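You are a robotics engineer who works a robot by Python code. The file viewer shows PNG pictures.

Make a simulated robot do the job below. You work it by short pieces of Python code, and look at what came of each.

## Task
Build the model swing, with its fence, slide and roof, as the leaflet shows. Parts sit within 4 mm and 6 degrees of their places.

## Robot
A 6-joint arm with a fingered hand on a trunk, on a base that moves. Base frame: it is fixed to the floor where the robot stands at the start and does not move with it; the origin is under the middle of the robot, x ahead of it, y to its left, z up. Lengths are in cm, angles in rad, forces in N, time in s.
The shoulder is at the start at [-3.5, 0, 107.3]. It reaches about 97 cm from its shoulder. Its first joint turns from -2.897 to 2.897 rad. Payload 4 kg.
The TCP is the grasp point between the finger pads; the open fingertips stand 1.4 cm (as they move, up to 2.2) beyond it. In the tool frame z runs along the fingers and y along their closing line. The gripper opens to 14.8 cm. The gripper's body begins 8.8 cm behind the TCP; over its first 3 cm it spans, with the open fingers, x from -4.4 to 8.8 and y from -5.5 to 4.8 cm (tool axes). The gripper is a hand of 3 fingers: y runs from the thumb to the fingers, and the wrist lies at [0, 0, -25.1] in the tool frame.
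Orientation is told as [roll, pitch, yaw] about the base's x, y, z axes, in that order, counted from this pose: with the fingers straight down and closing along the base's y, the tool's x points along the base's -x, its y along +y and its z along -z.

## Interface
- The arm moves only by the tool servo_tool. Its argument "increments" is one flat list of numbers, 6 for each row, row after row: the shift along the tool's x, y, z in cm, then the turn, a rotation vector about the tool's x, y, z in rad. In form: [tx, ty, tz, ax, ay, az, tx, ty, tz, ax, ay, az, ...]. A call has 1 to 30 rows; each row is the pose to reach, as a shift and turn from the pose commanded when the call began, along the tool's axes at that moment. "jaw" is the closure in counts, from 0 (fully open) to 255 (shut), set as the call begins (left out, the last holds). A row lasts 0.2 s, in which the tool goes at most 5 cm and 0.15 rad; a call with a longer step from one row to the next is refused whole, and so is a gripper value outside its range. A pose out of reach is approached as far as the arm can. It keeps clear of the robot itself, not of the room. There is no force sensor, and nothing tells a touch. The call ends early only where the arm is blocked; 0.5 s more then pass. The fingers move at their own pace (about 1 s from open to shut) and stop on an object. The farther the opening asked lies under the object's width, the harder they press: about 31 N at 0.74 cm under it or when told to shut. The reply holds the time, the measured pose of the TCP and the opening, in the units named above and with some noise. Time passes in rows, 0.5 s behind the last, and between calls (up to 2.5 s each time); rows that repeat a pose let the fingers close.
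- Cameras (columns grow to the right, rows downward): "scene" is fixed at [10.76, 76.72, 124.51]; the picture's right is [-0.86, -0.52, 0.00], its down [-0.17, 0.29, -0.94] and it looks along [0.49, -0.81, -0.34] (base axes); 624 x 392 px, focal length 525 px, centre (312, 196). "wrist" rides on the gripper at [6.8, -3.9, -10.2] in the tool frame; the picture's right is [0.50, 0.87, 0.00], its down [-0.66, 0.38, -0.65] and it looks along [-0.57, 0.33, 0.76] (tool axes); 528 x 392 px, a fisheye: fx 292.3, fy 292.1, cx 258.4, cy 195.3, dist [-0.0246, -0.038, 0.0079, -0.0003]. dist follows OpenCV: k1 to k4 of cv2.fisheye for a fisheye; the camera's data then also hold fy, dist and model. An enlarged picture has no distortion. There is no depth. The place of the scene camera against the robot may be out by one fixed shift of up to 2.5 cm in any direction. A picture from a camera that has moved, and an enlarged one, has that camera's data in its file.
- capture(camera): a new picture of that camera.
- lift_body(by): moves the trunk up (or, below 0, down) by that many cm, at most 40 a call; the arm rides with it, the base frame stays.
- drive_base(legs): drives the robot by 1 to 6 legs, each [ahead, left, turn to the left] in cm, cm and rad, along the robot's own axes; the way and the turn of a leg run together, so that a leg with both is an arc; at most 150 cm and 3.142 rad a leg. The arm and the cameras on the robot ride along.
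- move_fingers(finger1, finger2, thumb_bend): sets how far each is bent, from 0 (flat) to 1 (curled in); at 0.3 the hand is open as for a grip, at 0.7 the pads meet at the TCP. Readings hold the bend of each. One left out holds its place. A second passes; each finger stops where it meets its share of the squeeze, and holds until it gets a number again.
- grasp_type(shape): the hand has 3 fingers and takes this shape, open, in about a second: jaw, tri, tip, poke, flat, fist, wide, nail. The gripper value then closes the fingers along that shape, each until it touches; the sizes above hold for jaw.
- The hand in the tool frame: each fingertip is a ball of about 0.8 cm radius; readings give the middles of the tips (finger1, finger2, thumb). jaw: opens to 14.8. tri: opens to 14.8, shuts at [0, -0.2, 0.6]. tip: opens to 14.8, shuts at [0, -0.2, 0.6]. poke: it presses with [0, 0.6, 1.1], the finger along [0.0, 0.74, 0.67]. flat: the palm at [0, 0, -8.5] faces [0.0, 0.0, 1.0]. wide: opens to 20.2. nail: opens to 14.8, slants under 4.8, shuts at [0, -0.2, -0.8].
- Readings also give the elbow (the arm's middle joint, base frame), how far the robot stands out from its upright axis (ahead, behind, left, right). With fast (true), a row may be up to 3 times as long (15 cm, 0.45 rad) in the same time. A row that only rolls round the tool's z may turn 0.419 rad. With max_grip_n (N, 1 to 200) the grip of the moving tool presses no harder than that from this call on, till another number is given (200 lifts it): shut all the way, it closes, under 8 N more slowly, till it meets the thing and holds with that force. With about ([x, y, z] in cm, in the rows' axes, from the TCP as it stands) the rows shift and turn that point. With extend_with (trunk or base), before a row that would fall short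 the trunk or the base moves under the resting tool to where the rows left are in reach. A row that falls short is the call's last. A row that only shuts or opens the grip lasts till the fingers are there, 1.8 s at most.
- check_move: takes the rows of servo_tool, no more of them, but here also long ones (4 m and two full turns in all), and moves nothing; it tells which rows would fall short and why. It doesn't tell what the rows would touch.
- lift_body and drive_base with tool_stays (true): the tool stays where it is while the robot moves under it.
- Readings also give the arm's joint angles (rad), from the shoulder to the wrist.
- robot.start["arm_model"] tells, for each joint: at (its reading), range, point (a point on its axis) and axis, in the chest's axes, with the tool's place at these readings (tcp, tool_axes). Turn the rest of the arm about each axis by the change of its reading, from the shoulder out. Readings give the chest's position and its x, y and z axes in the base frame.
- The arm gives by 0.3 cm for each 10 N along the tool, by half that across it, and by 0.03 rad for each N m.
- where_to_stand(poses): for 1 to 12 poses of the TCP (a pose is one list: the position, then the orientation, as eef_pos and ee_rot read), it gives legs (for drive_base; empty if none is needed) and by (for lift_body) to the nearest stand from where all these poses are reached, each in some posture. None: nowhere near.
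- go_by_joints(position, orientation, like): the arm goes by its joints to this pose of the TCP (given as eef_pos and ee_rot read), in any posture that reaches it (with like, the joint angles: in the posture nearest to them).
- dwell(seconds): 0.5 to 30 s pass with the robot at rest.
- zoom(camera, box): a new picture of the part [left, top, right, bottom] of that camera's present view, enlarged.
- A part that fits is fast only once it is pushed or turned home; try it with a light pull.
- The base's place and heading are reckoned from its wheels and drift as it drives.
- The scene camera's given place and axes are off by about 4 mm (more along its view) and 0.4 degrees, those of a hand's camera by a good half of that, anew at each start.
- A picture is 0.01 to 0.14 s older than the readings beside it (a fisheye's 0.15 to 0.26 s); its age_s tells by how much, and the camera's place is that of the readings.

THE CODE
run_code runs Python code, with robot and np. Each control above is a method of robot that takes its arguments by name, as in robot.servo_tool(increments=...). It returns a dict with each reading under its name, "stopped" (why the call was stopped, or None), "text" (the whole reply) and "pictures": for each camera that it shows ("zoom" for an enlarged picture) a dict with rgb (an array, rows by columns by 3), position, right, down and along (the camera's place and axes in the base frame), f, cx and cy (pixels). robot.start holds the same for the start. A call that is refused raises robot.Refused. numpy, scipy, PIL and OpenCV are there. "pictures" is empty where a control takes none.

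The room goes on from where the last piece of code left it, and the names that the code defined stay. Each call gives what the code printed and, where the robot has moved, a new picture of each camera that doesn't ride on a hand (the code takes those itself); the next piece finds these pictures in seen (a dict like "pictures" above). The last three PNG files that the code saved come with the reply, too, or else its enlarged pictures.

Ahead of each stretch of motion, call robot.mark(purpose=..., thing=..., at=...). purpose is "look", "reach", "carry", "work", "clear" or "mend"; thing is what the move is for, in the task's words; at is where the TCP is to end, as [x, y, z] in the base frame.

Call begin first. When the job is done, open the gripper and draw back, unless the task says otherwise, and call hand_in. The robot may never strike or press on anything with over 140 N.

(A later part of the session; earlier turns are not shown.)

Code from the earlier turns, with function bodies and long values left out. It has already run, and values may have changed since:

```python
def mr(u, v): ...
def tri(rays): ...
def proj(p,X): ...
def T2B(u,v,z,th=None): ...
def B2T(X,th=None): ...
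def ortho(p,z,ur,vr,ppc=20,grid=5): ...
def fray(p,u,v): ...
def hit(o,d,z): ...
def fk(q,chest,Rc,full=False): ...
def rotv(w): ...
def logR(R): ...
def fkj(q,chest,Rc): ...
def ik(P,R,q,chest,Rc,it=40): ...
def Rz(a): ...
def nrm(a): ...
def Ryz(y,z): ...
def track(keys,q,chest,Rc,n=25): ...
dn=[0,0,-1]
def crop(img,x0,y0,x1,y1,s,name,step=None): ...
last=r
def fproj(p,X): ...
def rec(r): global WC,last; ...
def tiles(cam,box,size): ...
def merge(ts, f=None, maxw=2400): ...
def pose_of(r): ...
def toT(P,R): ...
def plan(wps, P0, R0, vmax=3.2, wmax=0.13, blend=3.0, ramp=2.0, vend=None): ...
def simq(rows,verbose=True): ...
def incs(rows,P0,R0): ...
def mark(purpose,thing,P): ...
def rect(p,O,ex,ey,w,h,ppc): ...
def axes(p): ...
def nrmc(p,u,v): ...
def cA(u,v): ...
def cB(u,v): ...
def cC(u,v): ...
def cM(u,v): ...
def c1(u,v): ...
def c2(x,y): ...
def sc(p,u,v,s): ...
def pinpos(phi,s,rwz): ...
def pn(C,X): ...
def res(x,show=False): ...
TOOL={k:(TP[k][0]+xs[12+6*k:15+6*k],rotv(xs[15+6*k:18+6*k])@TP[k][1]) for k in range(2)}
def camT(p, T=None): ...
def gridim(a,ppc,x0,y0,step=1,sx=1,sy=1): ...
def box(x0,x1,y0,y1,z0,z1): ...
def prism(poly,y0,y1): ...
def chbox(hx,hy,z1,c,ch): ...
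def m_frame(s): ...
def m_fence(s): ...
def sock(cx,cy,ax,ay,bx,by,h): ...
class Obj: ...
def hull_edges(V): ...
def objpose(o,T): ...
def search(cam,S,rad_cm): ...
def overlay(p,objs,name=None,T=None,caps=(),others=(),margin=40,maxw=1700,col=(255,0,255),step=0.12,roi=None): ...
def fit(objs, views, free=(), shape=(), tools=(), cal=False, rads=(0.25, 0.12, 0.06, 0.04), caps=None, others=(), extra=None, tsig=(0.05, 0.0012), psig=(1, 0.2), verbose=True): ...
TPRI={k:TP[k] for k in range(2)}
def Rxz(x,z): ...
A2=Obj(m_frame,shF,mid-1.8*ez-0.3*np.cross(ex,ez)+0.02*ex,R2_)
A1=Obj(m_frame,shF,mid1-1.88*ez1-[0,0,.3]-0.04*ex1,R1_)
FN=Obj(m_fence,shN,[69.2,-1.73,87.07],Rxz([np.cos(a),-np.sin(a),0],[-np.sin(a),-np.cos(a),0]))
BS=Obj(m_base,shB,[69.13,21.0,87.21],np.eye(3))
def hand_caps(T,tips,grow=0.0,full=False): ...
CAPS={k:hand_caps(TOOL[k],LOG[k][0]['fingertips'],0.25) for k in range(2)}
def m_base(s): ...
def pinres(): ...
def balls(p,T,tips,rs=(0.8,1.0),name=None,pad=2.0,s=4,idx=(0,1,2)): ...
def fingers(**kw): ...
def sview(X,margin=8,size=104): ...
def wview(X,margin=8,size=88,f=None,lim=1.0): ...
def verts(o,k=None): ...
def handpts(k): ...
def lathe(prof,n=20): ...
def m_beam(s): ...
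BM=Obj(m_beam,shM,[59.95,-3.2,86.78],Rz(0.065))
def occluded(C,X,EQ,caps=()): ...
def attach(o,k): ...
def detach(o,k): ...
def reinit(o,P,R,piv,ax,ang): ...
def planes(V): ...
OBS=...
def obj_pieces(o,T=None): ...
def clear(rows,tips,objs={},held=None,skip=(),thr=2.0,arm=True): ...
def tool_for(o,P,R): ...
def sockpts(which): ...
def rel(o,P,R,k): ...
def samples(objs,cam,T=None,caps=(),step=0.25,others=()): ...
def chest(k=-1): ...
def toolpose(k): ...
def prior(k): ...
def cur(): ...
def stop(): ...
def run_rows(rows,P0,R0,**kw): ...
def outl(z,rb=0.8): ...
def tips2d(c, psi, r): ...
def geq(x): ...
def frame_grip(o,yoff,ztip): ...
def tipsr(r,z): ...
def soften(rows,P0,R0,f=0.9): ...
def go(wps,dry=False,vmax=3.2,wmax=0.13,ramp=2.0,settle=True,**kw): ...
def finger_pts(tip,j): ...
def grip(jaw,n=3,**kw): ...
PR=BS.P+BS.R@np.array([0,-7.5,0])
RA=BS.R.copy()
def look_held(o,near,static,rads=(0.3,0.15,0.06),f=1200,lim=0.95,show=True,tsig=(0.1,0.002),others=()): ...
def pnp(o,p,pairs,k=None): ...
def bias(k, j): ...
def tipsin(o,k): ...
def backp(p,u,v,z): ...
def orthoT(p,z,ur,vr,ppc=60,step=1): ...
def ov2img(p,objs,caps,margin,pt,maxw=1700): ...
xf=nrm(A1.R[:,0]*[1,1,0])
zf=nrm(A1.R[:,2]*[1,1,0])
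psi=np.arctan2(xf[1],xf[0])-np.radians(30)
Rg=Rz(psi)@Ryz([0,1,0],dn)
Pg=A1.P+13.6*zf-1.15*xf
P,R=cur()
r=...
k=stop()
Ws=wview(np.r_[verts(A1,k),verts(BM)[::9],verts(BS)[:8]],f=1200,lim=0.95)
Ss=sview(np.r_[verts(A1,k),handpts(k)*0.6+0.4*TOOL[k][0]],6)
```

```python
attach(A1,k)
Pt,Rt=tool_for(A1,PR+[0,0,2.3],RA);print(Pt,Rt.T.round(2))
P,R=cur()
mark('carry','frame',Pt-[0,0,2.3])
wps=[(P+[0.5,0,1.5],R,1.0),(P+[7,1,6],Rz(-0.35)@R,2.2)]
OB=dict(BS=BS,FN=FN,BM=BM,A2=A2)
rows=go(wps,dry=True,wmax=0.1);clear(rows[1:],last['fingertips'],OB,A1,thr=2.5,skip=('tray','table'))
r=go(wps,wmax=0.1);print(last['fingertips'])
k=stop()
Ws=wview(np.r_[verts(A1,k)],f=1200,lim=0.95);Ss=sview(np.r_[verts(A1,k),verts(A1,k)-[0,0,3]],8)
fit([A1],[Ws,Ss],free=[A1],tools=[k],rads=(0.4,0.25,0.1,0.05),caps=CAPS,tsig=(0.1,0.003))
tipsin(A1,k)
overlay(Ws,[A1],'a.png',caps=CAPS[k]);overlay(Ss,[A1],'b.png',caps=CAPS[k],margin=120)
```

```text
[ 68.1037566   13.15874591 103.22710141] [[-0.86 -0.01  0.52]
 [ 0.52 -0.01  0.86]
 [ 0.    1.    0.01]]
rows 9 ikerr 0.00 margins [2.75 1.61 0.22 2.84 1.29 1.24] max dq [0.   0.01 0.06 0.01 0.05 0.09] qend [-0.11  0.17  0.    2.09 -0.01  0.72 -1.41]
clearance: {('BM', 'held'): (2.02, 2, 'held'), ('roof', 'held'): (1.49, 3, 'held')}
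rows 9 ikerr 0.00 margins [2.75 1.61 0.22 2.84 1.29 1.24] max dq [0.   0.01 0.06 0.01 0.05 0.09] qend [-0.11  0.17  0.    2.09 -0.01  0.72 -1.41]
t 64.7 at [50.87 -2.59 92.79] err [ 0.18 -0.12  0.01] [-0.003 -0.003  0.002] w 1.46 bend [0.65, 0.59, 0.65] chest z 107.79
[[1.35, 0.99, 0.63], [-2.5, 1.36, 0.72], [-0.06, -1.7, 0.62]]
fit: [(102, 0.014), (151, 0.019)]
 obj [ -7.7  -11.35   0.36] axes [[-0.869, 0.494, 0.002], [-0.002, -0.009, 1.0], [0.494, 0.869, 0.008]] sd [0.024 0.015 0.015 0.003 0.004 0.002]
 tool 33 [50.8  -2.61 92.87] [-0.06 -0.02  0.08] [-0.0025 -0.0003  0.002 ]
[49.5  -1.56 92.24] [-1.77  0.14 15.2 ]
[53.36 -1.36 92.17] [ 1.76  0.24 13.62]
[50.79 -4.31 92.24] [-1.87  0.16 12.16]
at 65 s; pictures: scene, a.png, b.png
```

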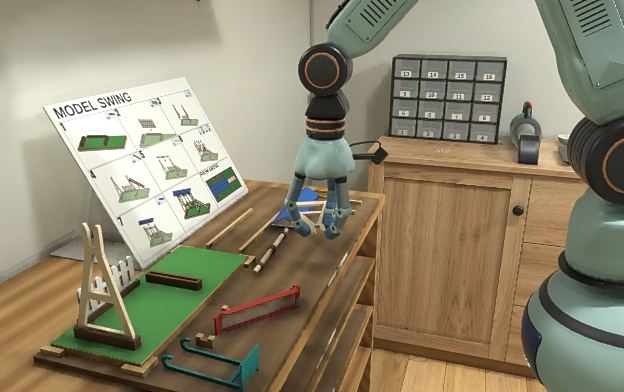

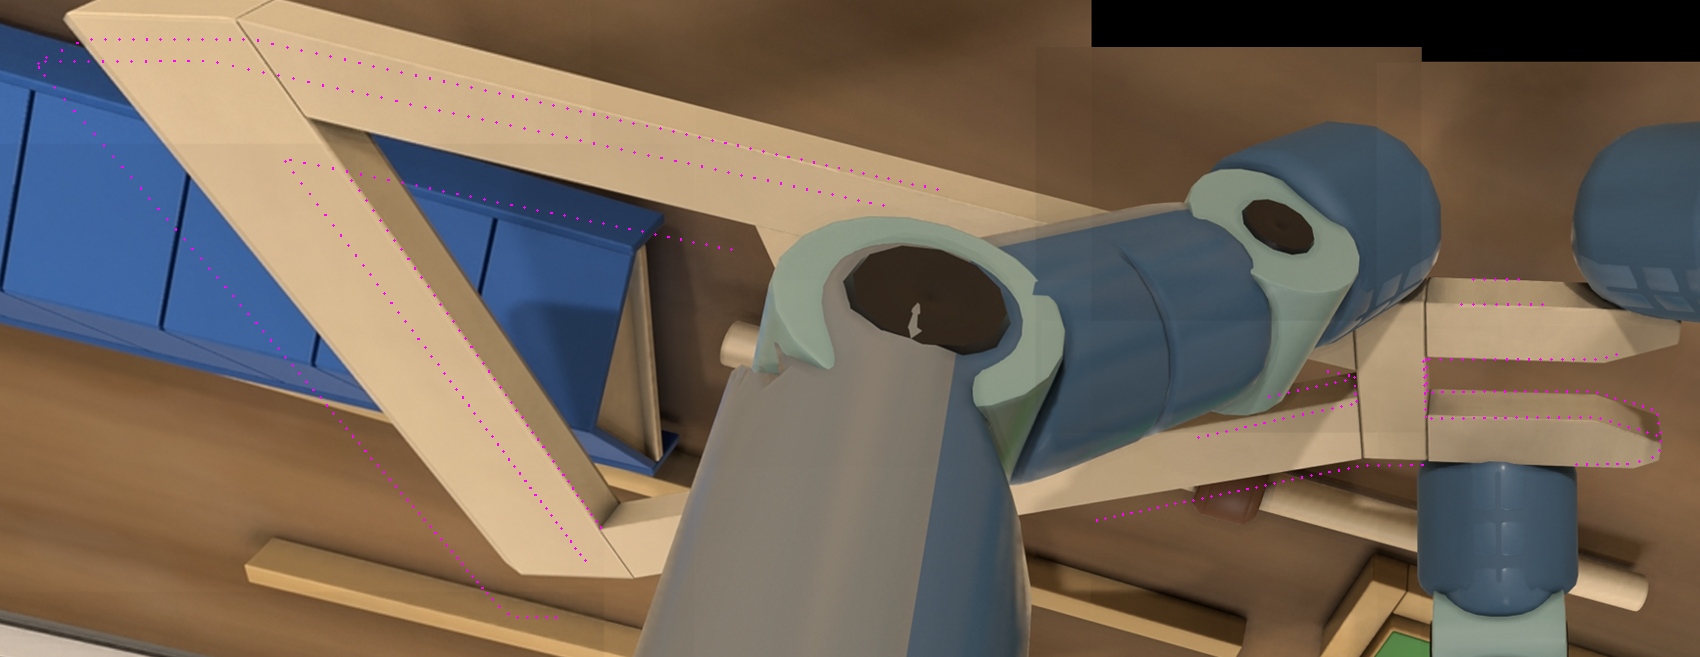

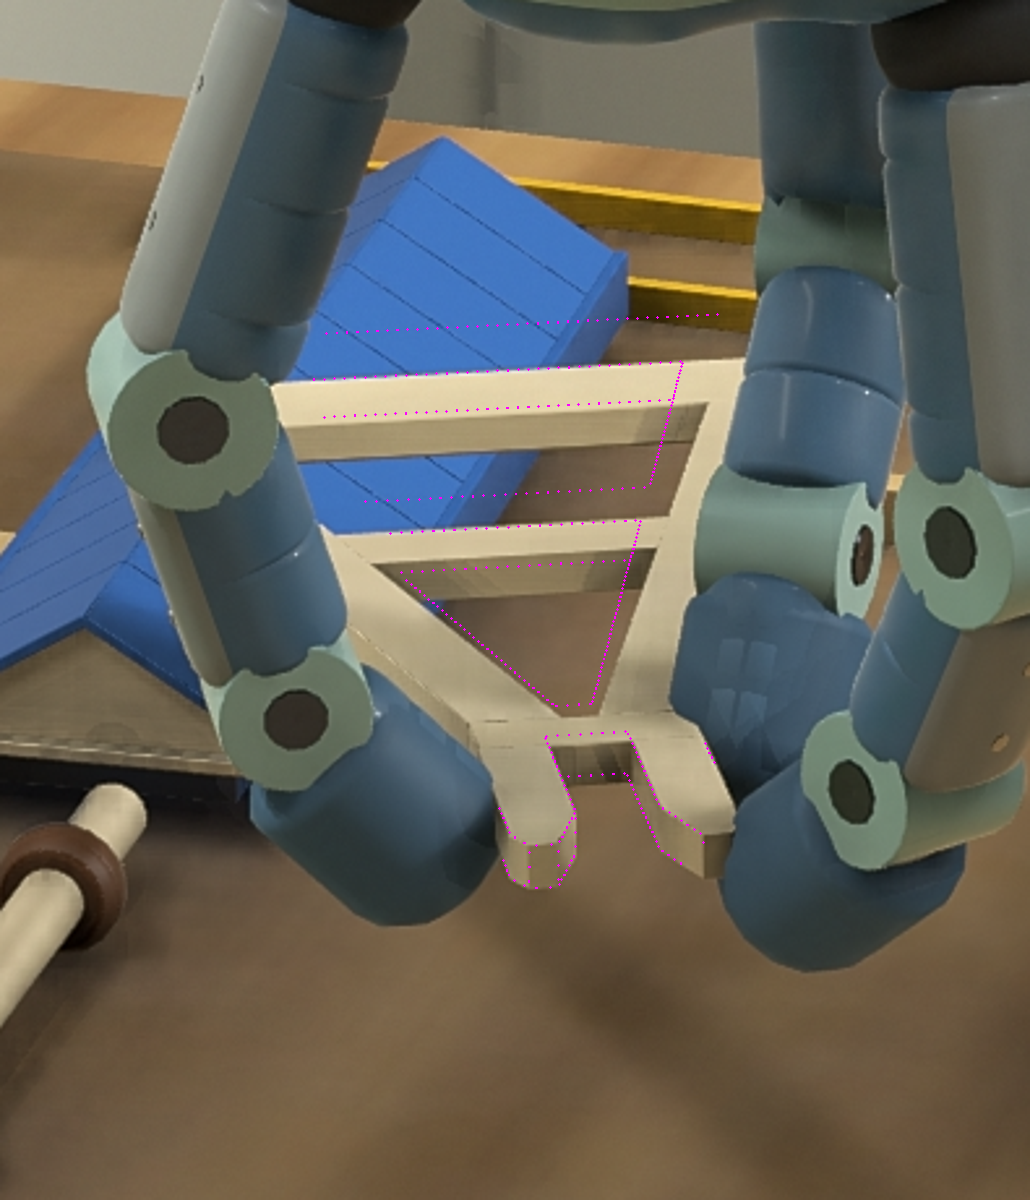

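```python
import inspect
print(OBS.keys() if hasattr(OBS,'keys') else OBS)
print(OB.keys() if hasattr(OB,'keys') else OB)
print(A1.P,A1.R,A1.sh)
print(cur(), last['fingertips'], last['bend'])
```

```text
dict_keys(['tray', 'table', 'plate', 'leaflet', 'roof', 'teal', 'yellow', 'slide', 'vblocks', 'rails'])
dict_keys(['BS', 'FN', 'BM', 'A2'])
[ -7.70042992 -11.34679922   0.36291128] [[-0.86918409 -0.00206104  0.49448436]
 [ 0.49448276 -0.00850549  0.86914582]
 [ 0.00241449  0.9999617   0.00841199]] {'t': np.float64(0.4751929420220235), 'c': 0.15, 'ch': 0.25}
(array([50.80451965, -2.61171527, 92.8688342 ]), array([[-0.99902087,  0.0440599 ,  0.00400284],
       [ 0.04407919,  0.99901619,  0.00486569],
       [-0.00378452,  0.00503737, -0.99998015]])) [[1.35, 0.99, 0.63], [-2.5, 1.36, 0.72], [-0.06, -1.7, 0.62]] [0.65, 0.59, 0.65]
at 65 s; pictures: none, as the robot has not moved
```

```python
k=stop()
Ws=wview(verts(A1,k),f=1200,lim=0.98);Ss=sview(verts(A1,k),10)
overlay(Ss,[A1],'b.png',caps=CAPS[k],margin=100);overlay(Ws,[A1],'a.png',caps=CAPS[k],margin=100)
tipsin(A1,k)
```

```text
[49.5  -1.56 92.24] [-1.77  0.14 15.2 ]
[53.36 -1.36 92.17] [ 1.76  0.24 13.62]
[50.79 -4.31 92.24] [-1.87  0.16 12.16]
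at 65 s; pictures: b.png, a.png
```

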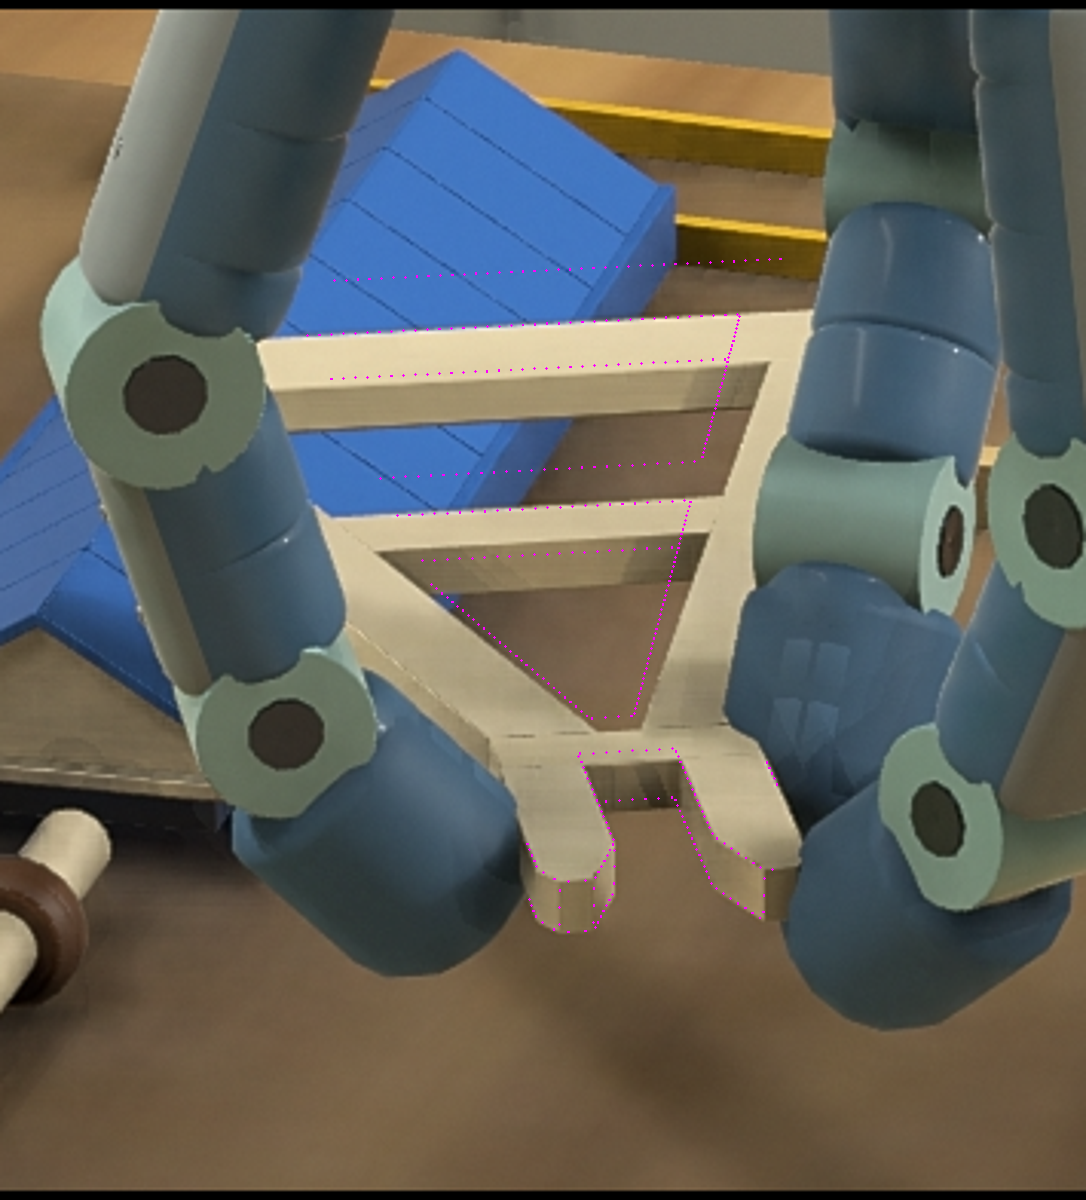

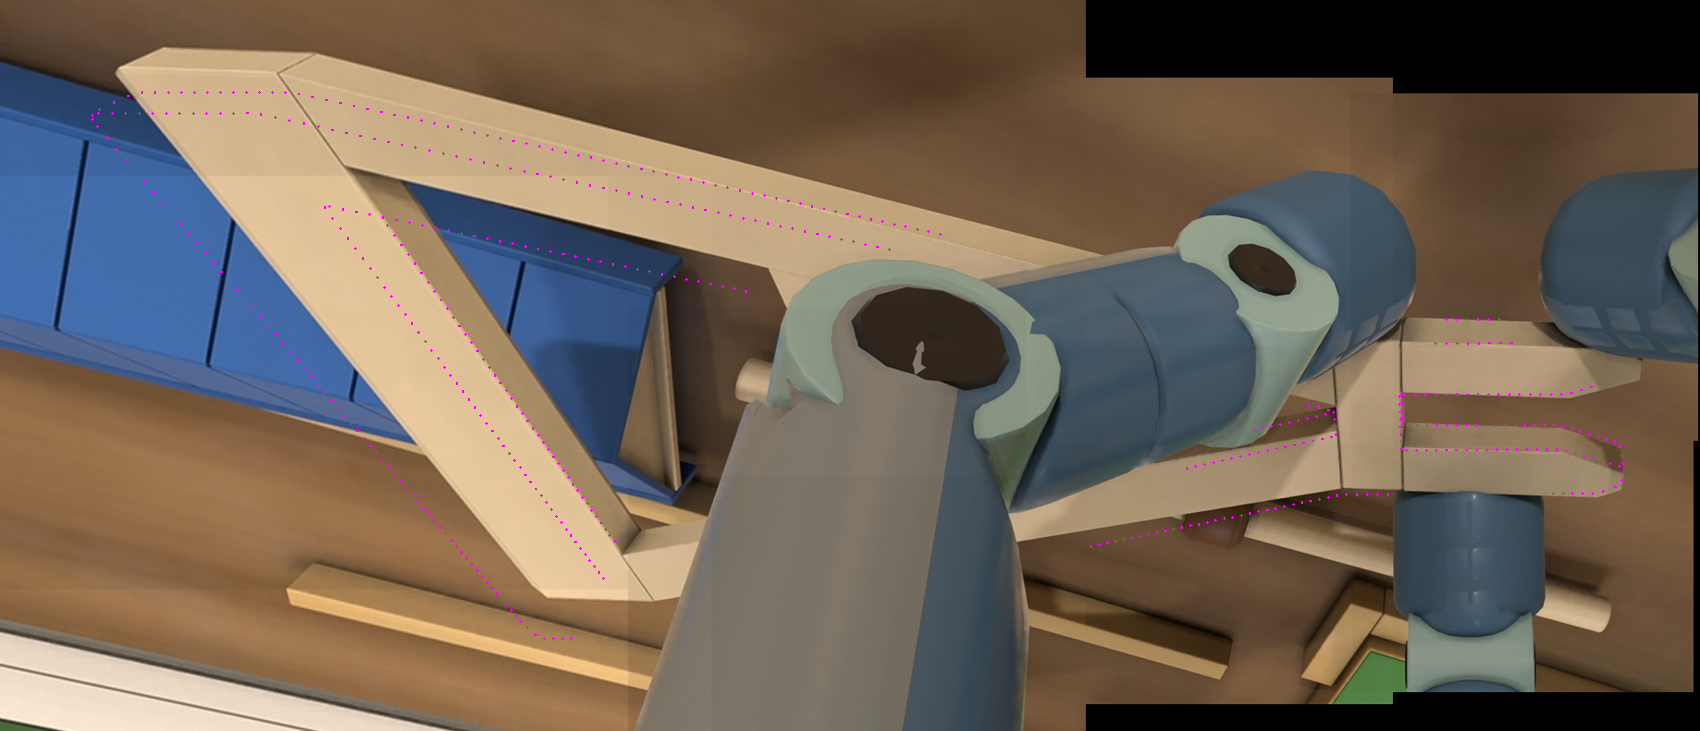

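```python
P0_,R0_=A1.P.copy(),A1.R.copy()
piv=P0_+R0_@np.array([0,0,14.2])
for ang in (0.06,-0.06):
    reinit(A1,P0_,R0_,piv,R0_[:,0],ang);print(ang,A1.P)
reinit(A1,P0_,R0_,piv,R0_[:,0],-0.065)
if A1.P[2]<P0_[2]: reinit(A1,P0_,R0_,piv,R0_[:,0],0.065)
fit([A1],[Ws,Ss],free=[A1],rads=(0.3,0.15,0.06),caps=CAPS)
overlay(Ss,[A1],'b.png',caps=CAPS[k],margin=100);overlay(Ws,[A1],'a.png',caps=CAPS[k],margin=100)
tipsin(A1,k)
```

```text
0.06 [ -7.68954965 -11.33183285   1.21458251]
-0.06 [ -7.68603974 -11.31734819  -0.48833006]
fit: [(161, 0.015), (167, 0.015)]
 obj [ -7.37 -11.32   0.93] axes [[-0.877, 0.478, 0.036], [0.047, 0.013, 0.999], [0.477, 0.878, -0.034]] sd [0.016 0.014 0.011 0.002 0.004 0.001]
[49.5  -1.56 92.24] [-1.77  0.27 14.98]
[53.36 -1.36 92.17] [ 1.78  0.18 13.46]
[50.79 -4.31 92.24] [-1.82  0.16 11.94]
at 65 s; pictures: b.png, a.png
```

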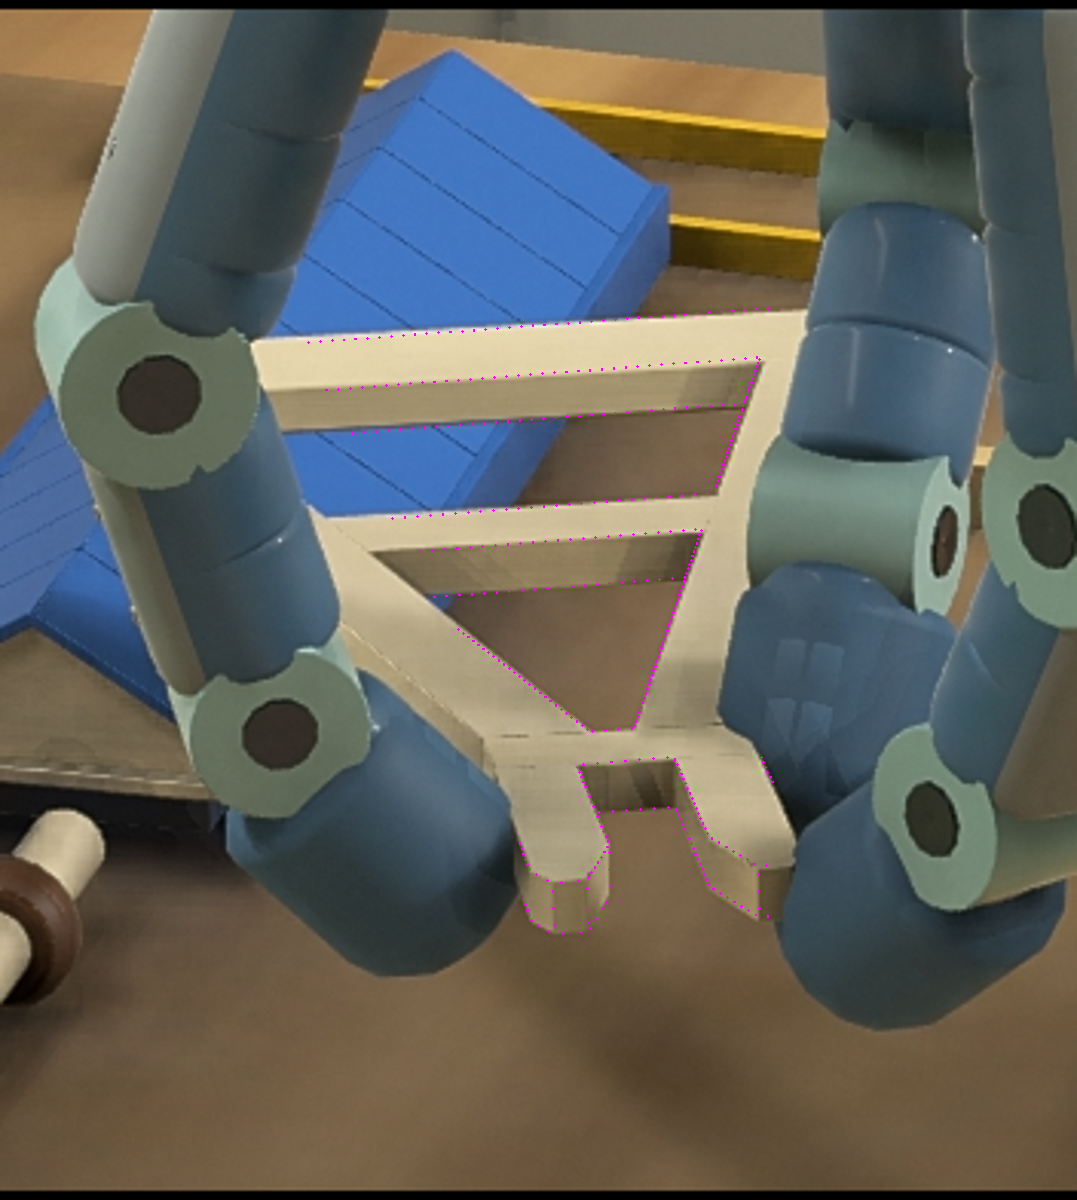

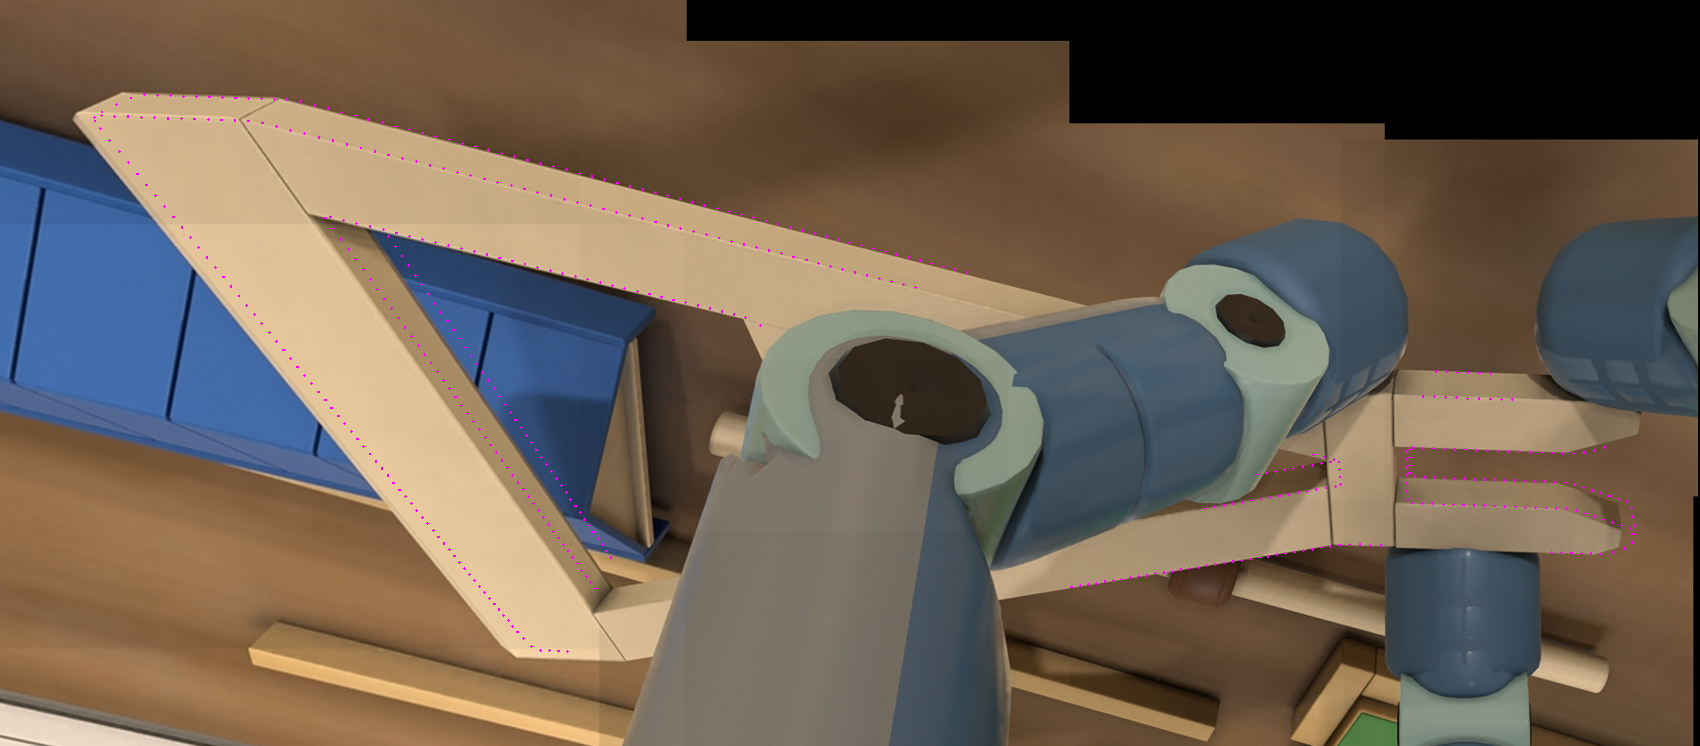

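```python
A1.P=A1.P-0.17*A1.R[:,2]
fit([A1],[Ws],free=[A1],rads=(0.2,0.1,0.06),caps=CAPS)
fit([A1],[Ws,Ss],free=[A1],tools=[k],rads=(0.25,0.12,0.06),caps=CAPS,tsig=(0.1,0.002))
overlay(Ss,[A1],'b.png',caps=CAPS[k],margin=100);overlay(Ws,[A1],'a.png',caps=CAPS[k],margin=100)
tipsin(A1,k)
print(RA,PR)
Pt,Rt=tool_for(A1,PR+[0,0,2.3],RA);print(Pt,Rt)
```

```text
fit: [(237, 0.004)]
 obj [ -7.4  -11.47   0.82] axes [[-0.881, 0.473, 0.018], [0.026, 0.012, 1.0], [0.473, 0.881, -0.023]] sd [0.013 0.008 0.011 0.003 0.002 0.002]
fit: [(235, 0.004), (192, 0.003)]
 obj [ -7.41 -11.47   0.82] axes [[-0.879, 0.476, 0.016], [0.026, 0.016, 1.0], [0.475, 0.879, -0.026]] sd [0.011 0.007 0.01  0.002 0.002 0.001]
 tool 33 [50.8  -2.63 92.78] [-0.07 -0.04 -0.  ] [0.0007 0.0001 0.0011]
[49.49 -1.58 92.16] [-1.78  0.23 15.13]
[53.36 -1.38 92.08] [ 1.79  0.23 13.62]
[50.78 -4.33 92.15] [-1.82  0.14 12.1 ]
[[ 0.99999404 -0.0018887  -0.0028905 ]
 [ 0.00188894  0.99999821  0.00007831]
 [ 0.00289035 -0.00008377  0.99999582]] [69.11760954 13.64989167 87.27227801]
[ 68.00888302  13.19927398 103.20428799] [[-0.88080637  0.47327468  0.01382785]
 [ 0.02464869  0.01666895  0.9995572 ]
 [ 0.47283462  0.88075719 -0.02634772]]
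at 65 s; pictures: b.png, a.png
```

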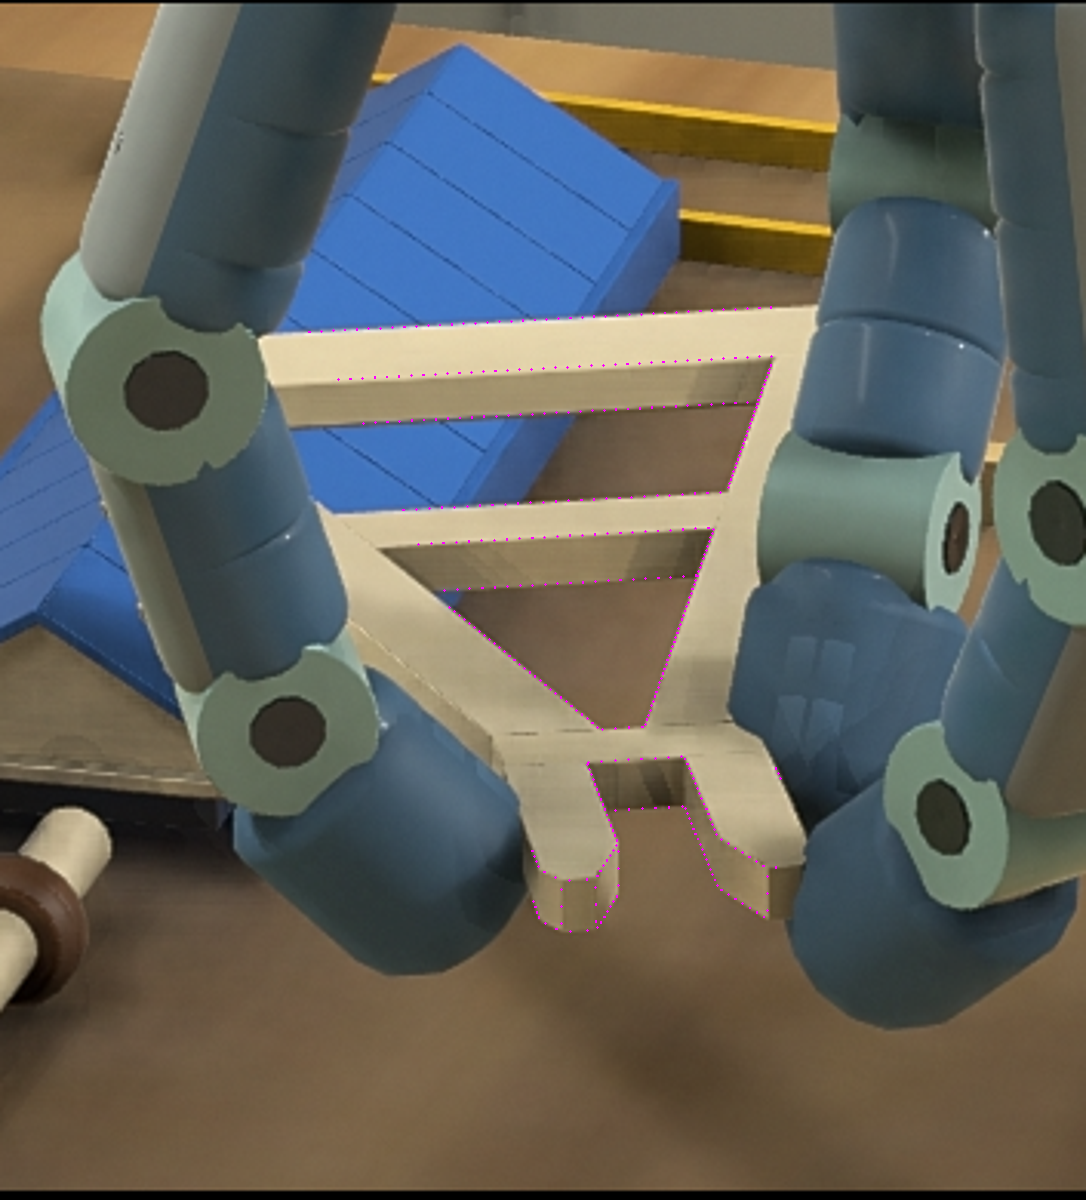

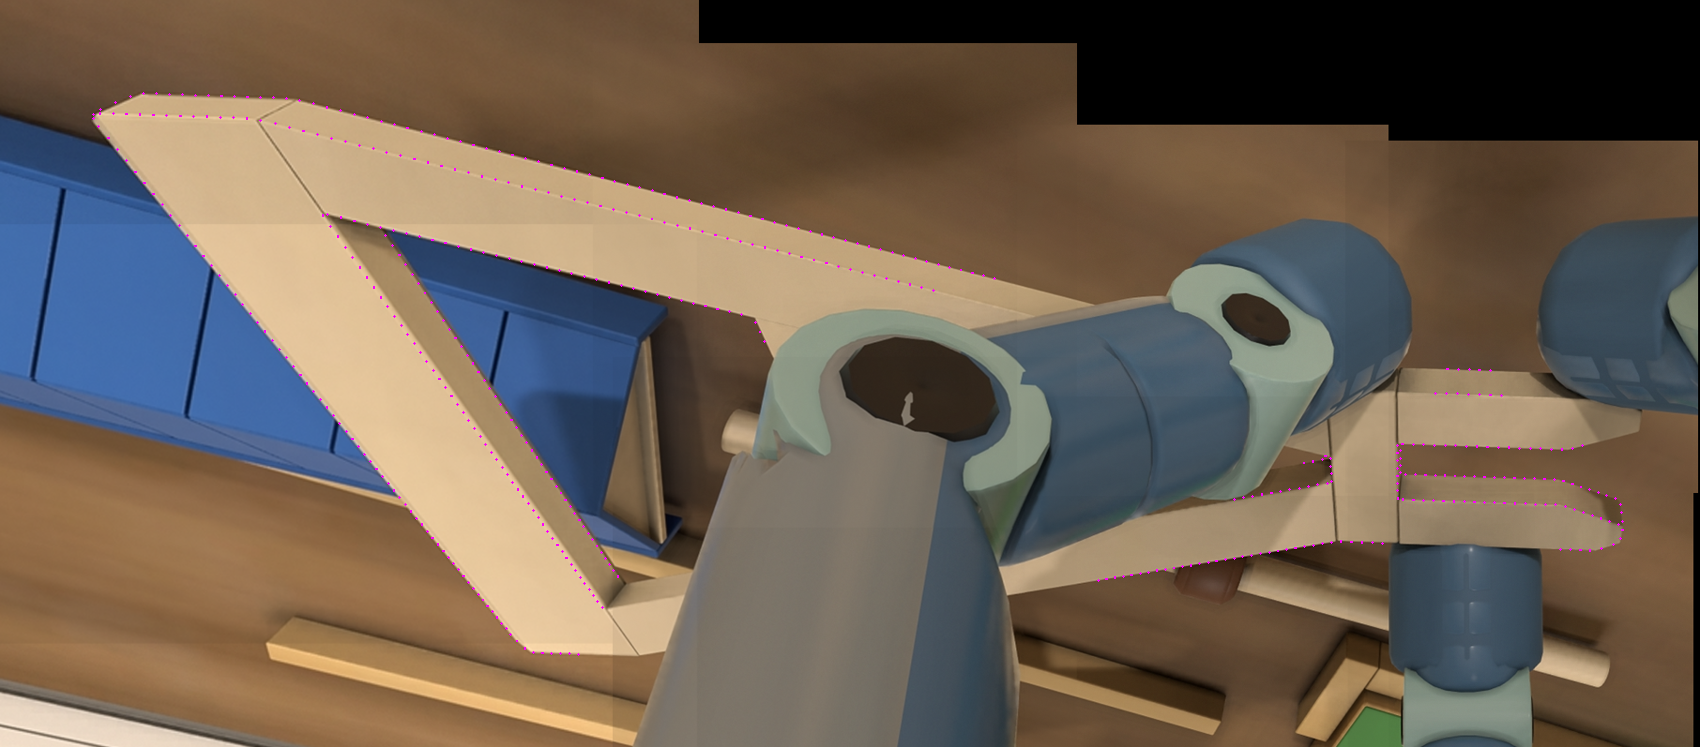

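```python
P0,R0=cur()
Pt,Rt=tool_for(A1,PR+[0,0,2.3],RA)
w=logR(Rt@R0.T);sl=lambda s:rotv(s*w)@R0
wps=[((53,-1.5,99.5),sl(.15)),((60,4,106),sl(.68)),(Pt+[0,-1.5,2.5],Rt),(Pt,Rt,1.2)]
rows=go(wps,dry=True,wmax=0.11)
clear(rows,last['fingertips'],OB,held=A1,thr=4)
```

```text
rows 21 ikerr 0.00 margins [2.65 1.3  0.48 1.35 0.38 1.1 ] max dq [0.05 0.06 0.07 0.12 0.11 0.09] qend [ 0.08  0.76  0.    1.46  1.51  1.61 -1.9 ]
clearance: {('roof', 'held'): (3.15, 0, 'held'), ('BS', 'held'): (0.9, 20, 'held'), ('FN', 'held'): (1.74, 20, 'held'), ('plate', 'held'): (2.35, 20, 'held'), ('tray', 'held'): (3.48, 20, 'held')}
at 65 s; pictures: none, as the robot has not moved
```

```python
mark('carry','right A-frame',Pt-[0,0,2.3])
go(wps,wmax=0.11)
k,Ws,Ss=look_held(A1,sockpts('R'),[BS,FN,A2])
rel(A1,PR,RA,k)
```

```text
rows 21 ikerr 0.00 margins [2.65 1.3  0.48 1.35 0.38 1.1 ] max dq [0.05 0.06 0.07 0.12 0.11 0.09] qend [ 0.08  0.76  0.    1.46  1.51  1.61 -1.9 ]
t 69.4 at [ 67.91  13.2  103.13] err [-0.1   0.   -0.08] [-0.001  0.001 -0.002] w 1.46 bend [0.65, 0.59, 0.65] chest z 107.79
fit: [(588, 0.009), (406, 0.008)]
 obj [ -7.35 -11.55   0.71] axes [[-0.882, 0.471, 0.021], [0.027, 0.006, 1.0], [0.47, 0.882, -0.018]] sd [0.007 0.006 0.008 0.001 0.001 0.001]
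 tool 34 [ 67.9   13.3  103.15] [-0.02  0.1   0.02] [ 0.0019 -0.005   0.001 ]
offset [-0.149 -0.014  2.21 ] rot(deg) [-0.42  0.13  0.23]
at 69 s; pictures: scene, b.png, a.png
```

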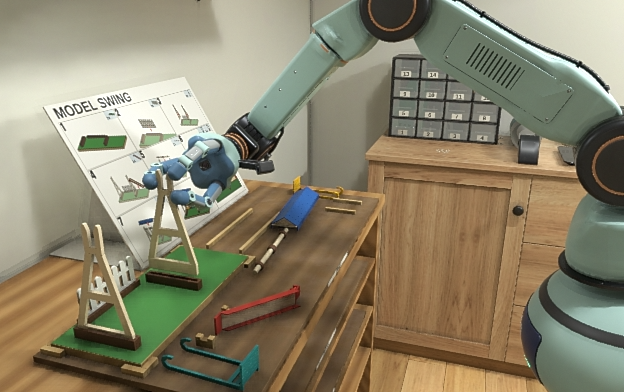

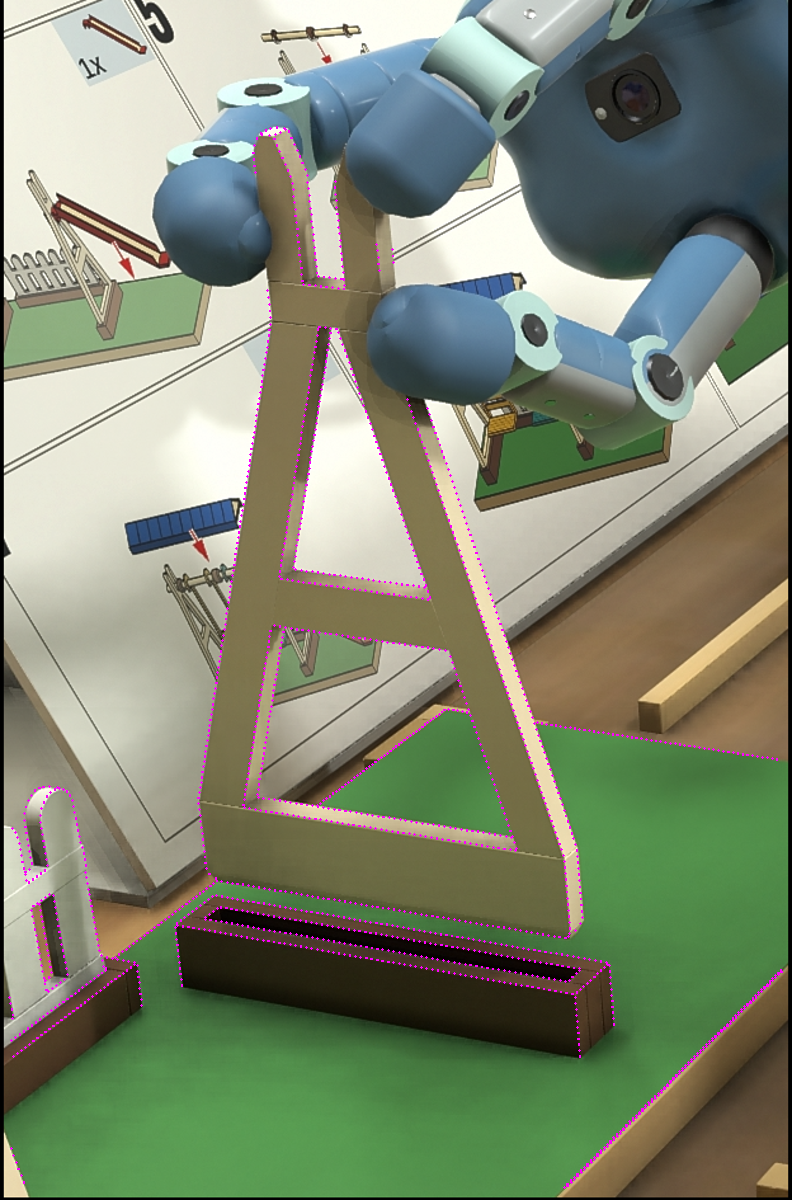

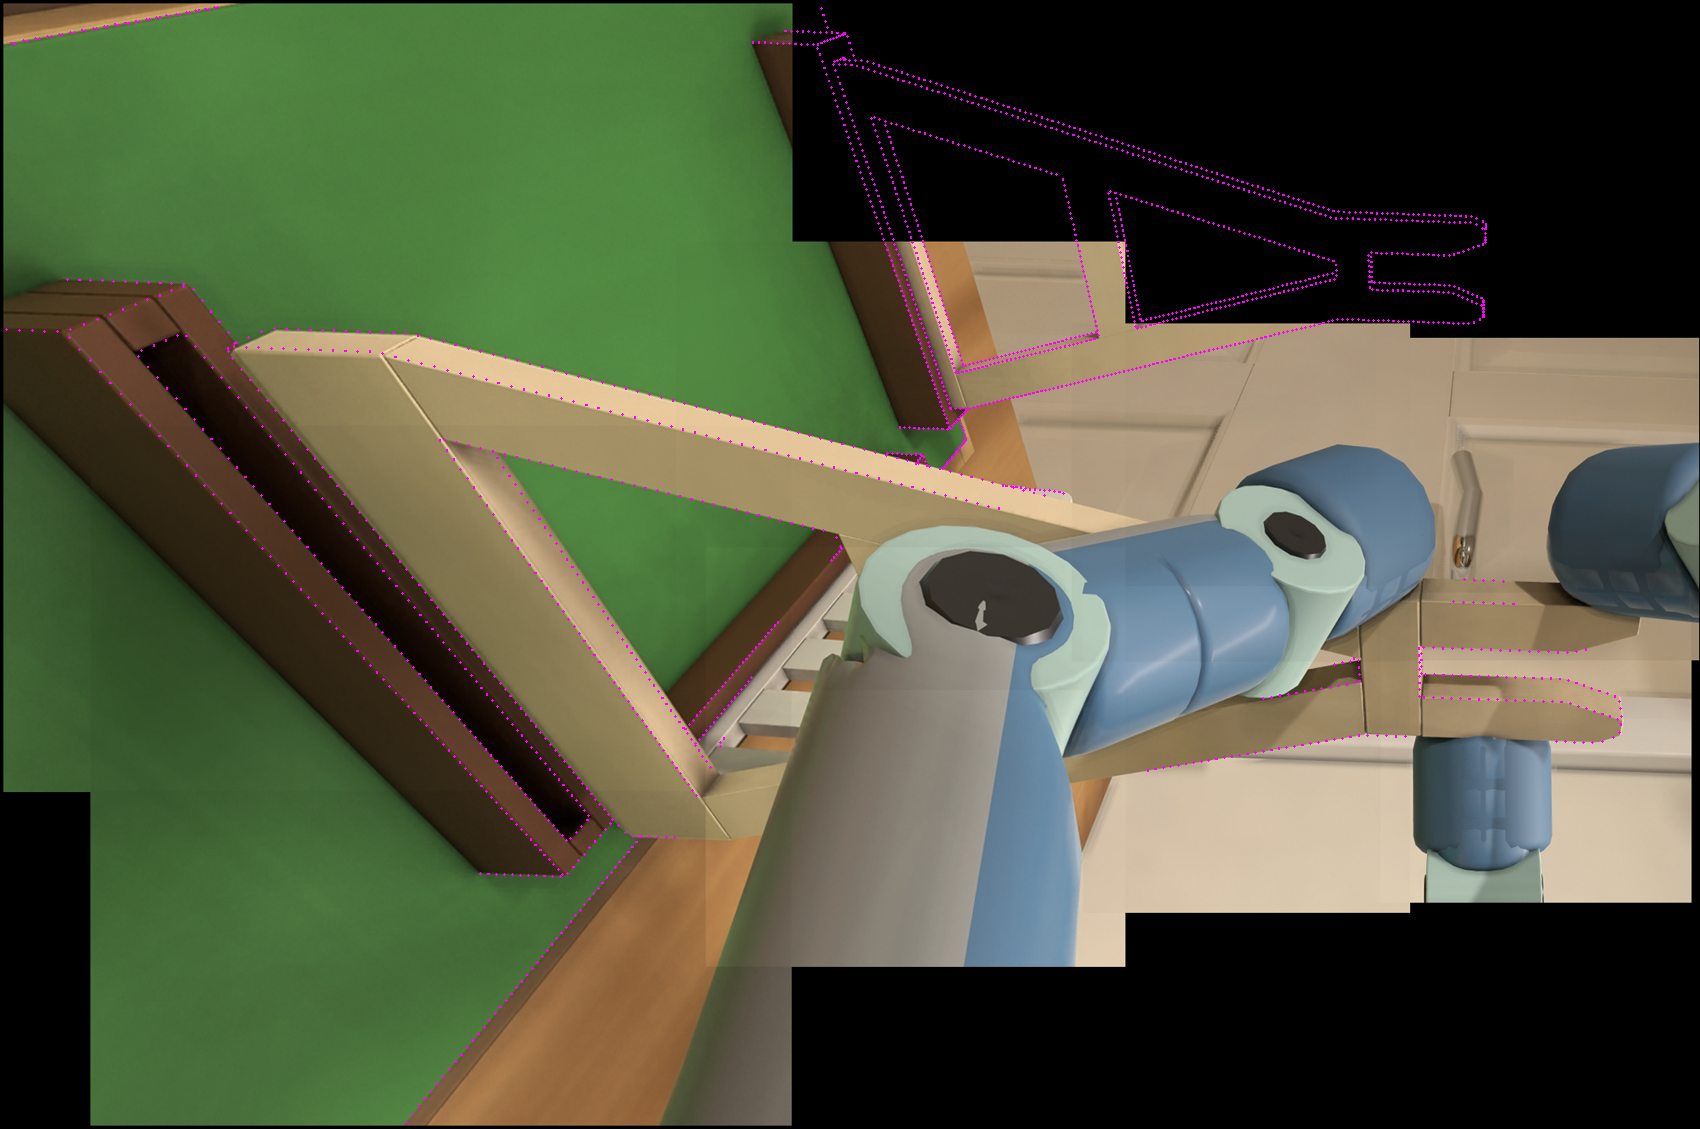

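```python
def corr(o,P,R,k):
    # commanded pose that brings held o to (P,R)
    p,r_=objpose(o,TOOL[k]);Q=R@r_.T;Pc,Rc=cur()
    return Pc+(P+Q@(TOOL[k][0]-p)-TOOL[k][0]),Q@Rc
Pn,Rn=corr(A1,PR+[0,0,1.62],RA,k);print(Pn-cur()[0])
go([(Pn,Rn,0.4)])
k,Ws,Ss=look_held(A1,sockpts('R'),[BS,FN,A2],show=False)
rel(A1,PR,RA,k)
overlay(Ws,[A1,BS],'a.png',caps=CAPS[k],margin=100,roi=sockpts('R'))
```

```text
[ 0.11585746 -0.08218837 -0.59524841]
rows 5 ikerr 0.00 margins [2.78 1.28 1.1  1.34 0.4  1.08] max dq [0.   0.01 0.   0.   0.   0.01] qend [ 0.08  0.77  0.    1.47  1.52  1.61 -1.93]
t 70.7 at [ 68.02  13.15 102.55] err [ 0.01 -0.07 -0.  ] [-0.001  0.002 -0.004] w 1.46 bend [0.65, 0.59, 0.65] chest z 107.79
fit: [(568, 0.009), (405, 0.007)]
 obj [ -7.39 -11.55   0.72] axes [[-0.882, 0.472, 0.019], [0.025, 0.007, 1.0], [0.471, 0.882, -0.018]] sd [0.007 0.006 0.007 0.001 0.001 0.001]
 tool 35 [ 68.    13.24 102.56] [-0.01  0.09  0.01] [ 0.0029 -0.0026  0.0015]
offset [0.035 0.061 1.613] rot(deg) [ 0.06 -0.1  -0.27]
at 71 s; pictures: scene, a.png
```

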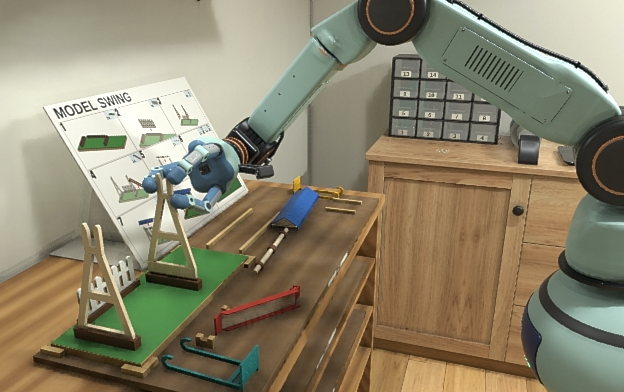

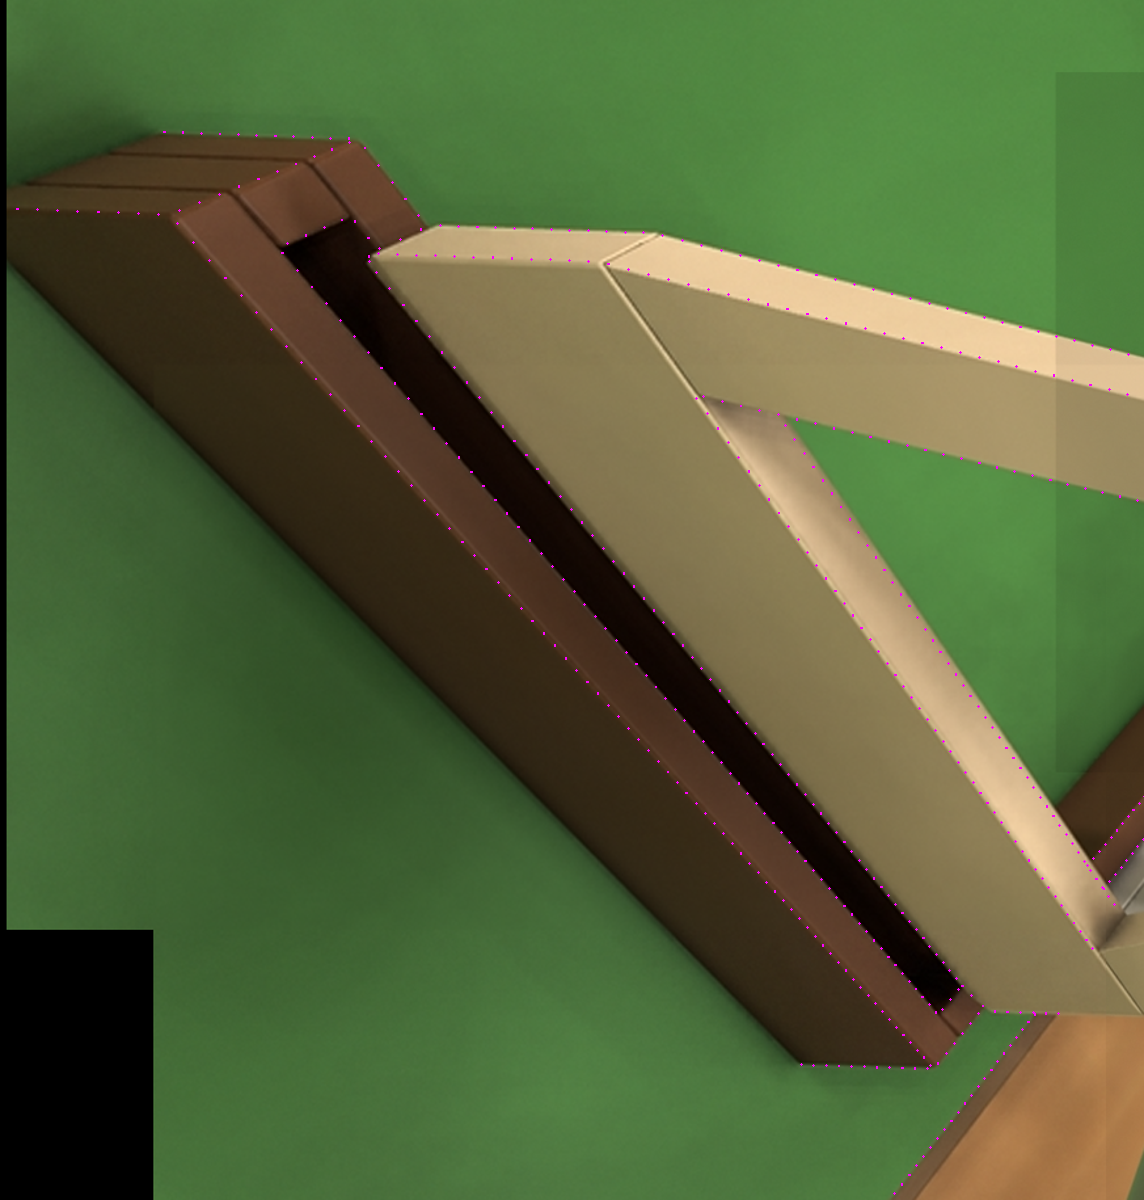

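```python
Pc,Rc=cur()
go([(Pc+[-0.02,-0.04,-0.3],Rc,0.3),(Pc+[-0.02,-0.04,-1.62],Rc,0.4)])
k,Ws,Ss=look_held(A1,sockpts('R'),[BS,FN,A2])
rel(A1,PR,RA,k);tipsin(A1,k)
```

```text
rows 8 ikerr 0.00 margins [2.78 1.26 1.1  1.34 0.4  1.05] max dq [0.   0.01 0.   0.   0.   0.01] qend [ 0.08  0.8   0.    1.46  1.52  1.61 -1.95]
t 72.4 at [ 68.08  13.04 100.83] err [ 0.09 -0.16 -0.1 ] [-0.003  0.002  0.   ] w 1.47 bend [0.65, 0.59, 0.65] chest z 107.79
fit: [(537, 0.008), (361, 0.007)]
 obj [ -7.32 -11.56   0.86] axes [[-0.884, 0.467, 0.021], [0.032, 0.014, 0.999], [0.466, 0.884, -0.028]] sd [0.008 0.007 0.01  0.001 0.001 0.001]
 tool 36 [ 68.07  13.07 100.94] [-0.01  0.03  0.1 ] [ 0.001  -0.0025  0.0013]
offset [0.032 0.009 0.009] rot(deg) [ 0.55  0.18 -0.03]
[ 67.35  13.74 102.43] [-1.8   0.23 15.15]
[ 70.93  13.73 100.96] [ 1.78  0.2  13.68]
[67.38 13.61 99.48] [-1.77  0.07 12.19]
at 72 s; pictures: scene, b.png, a.png
```

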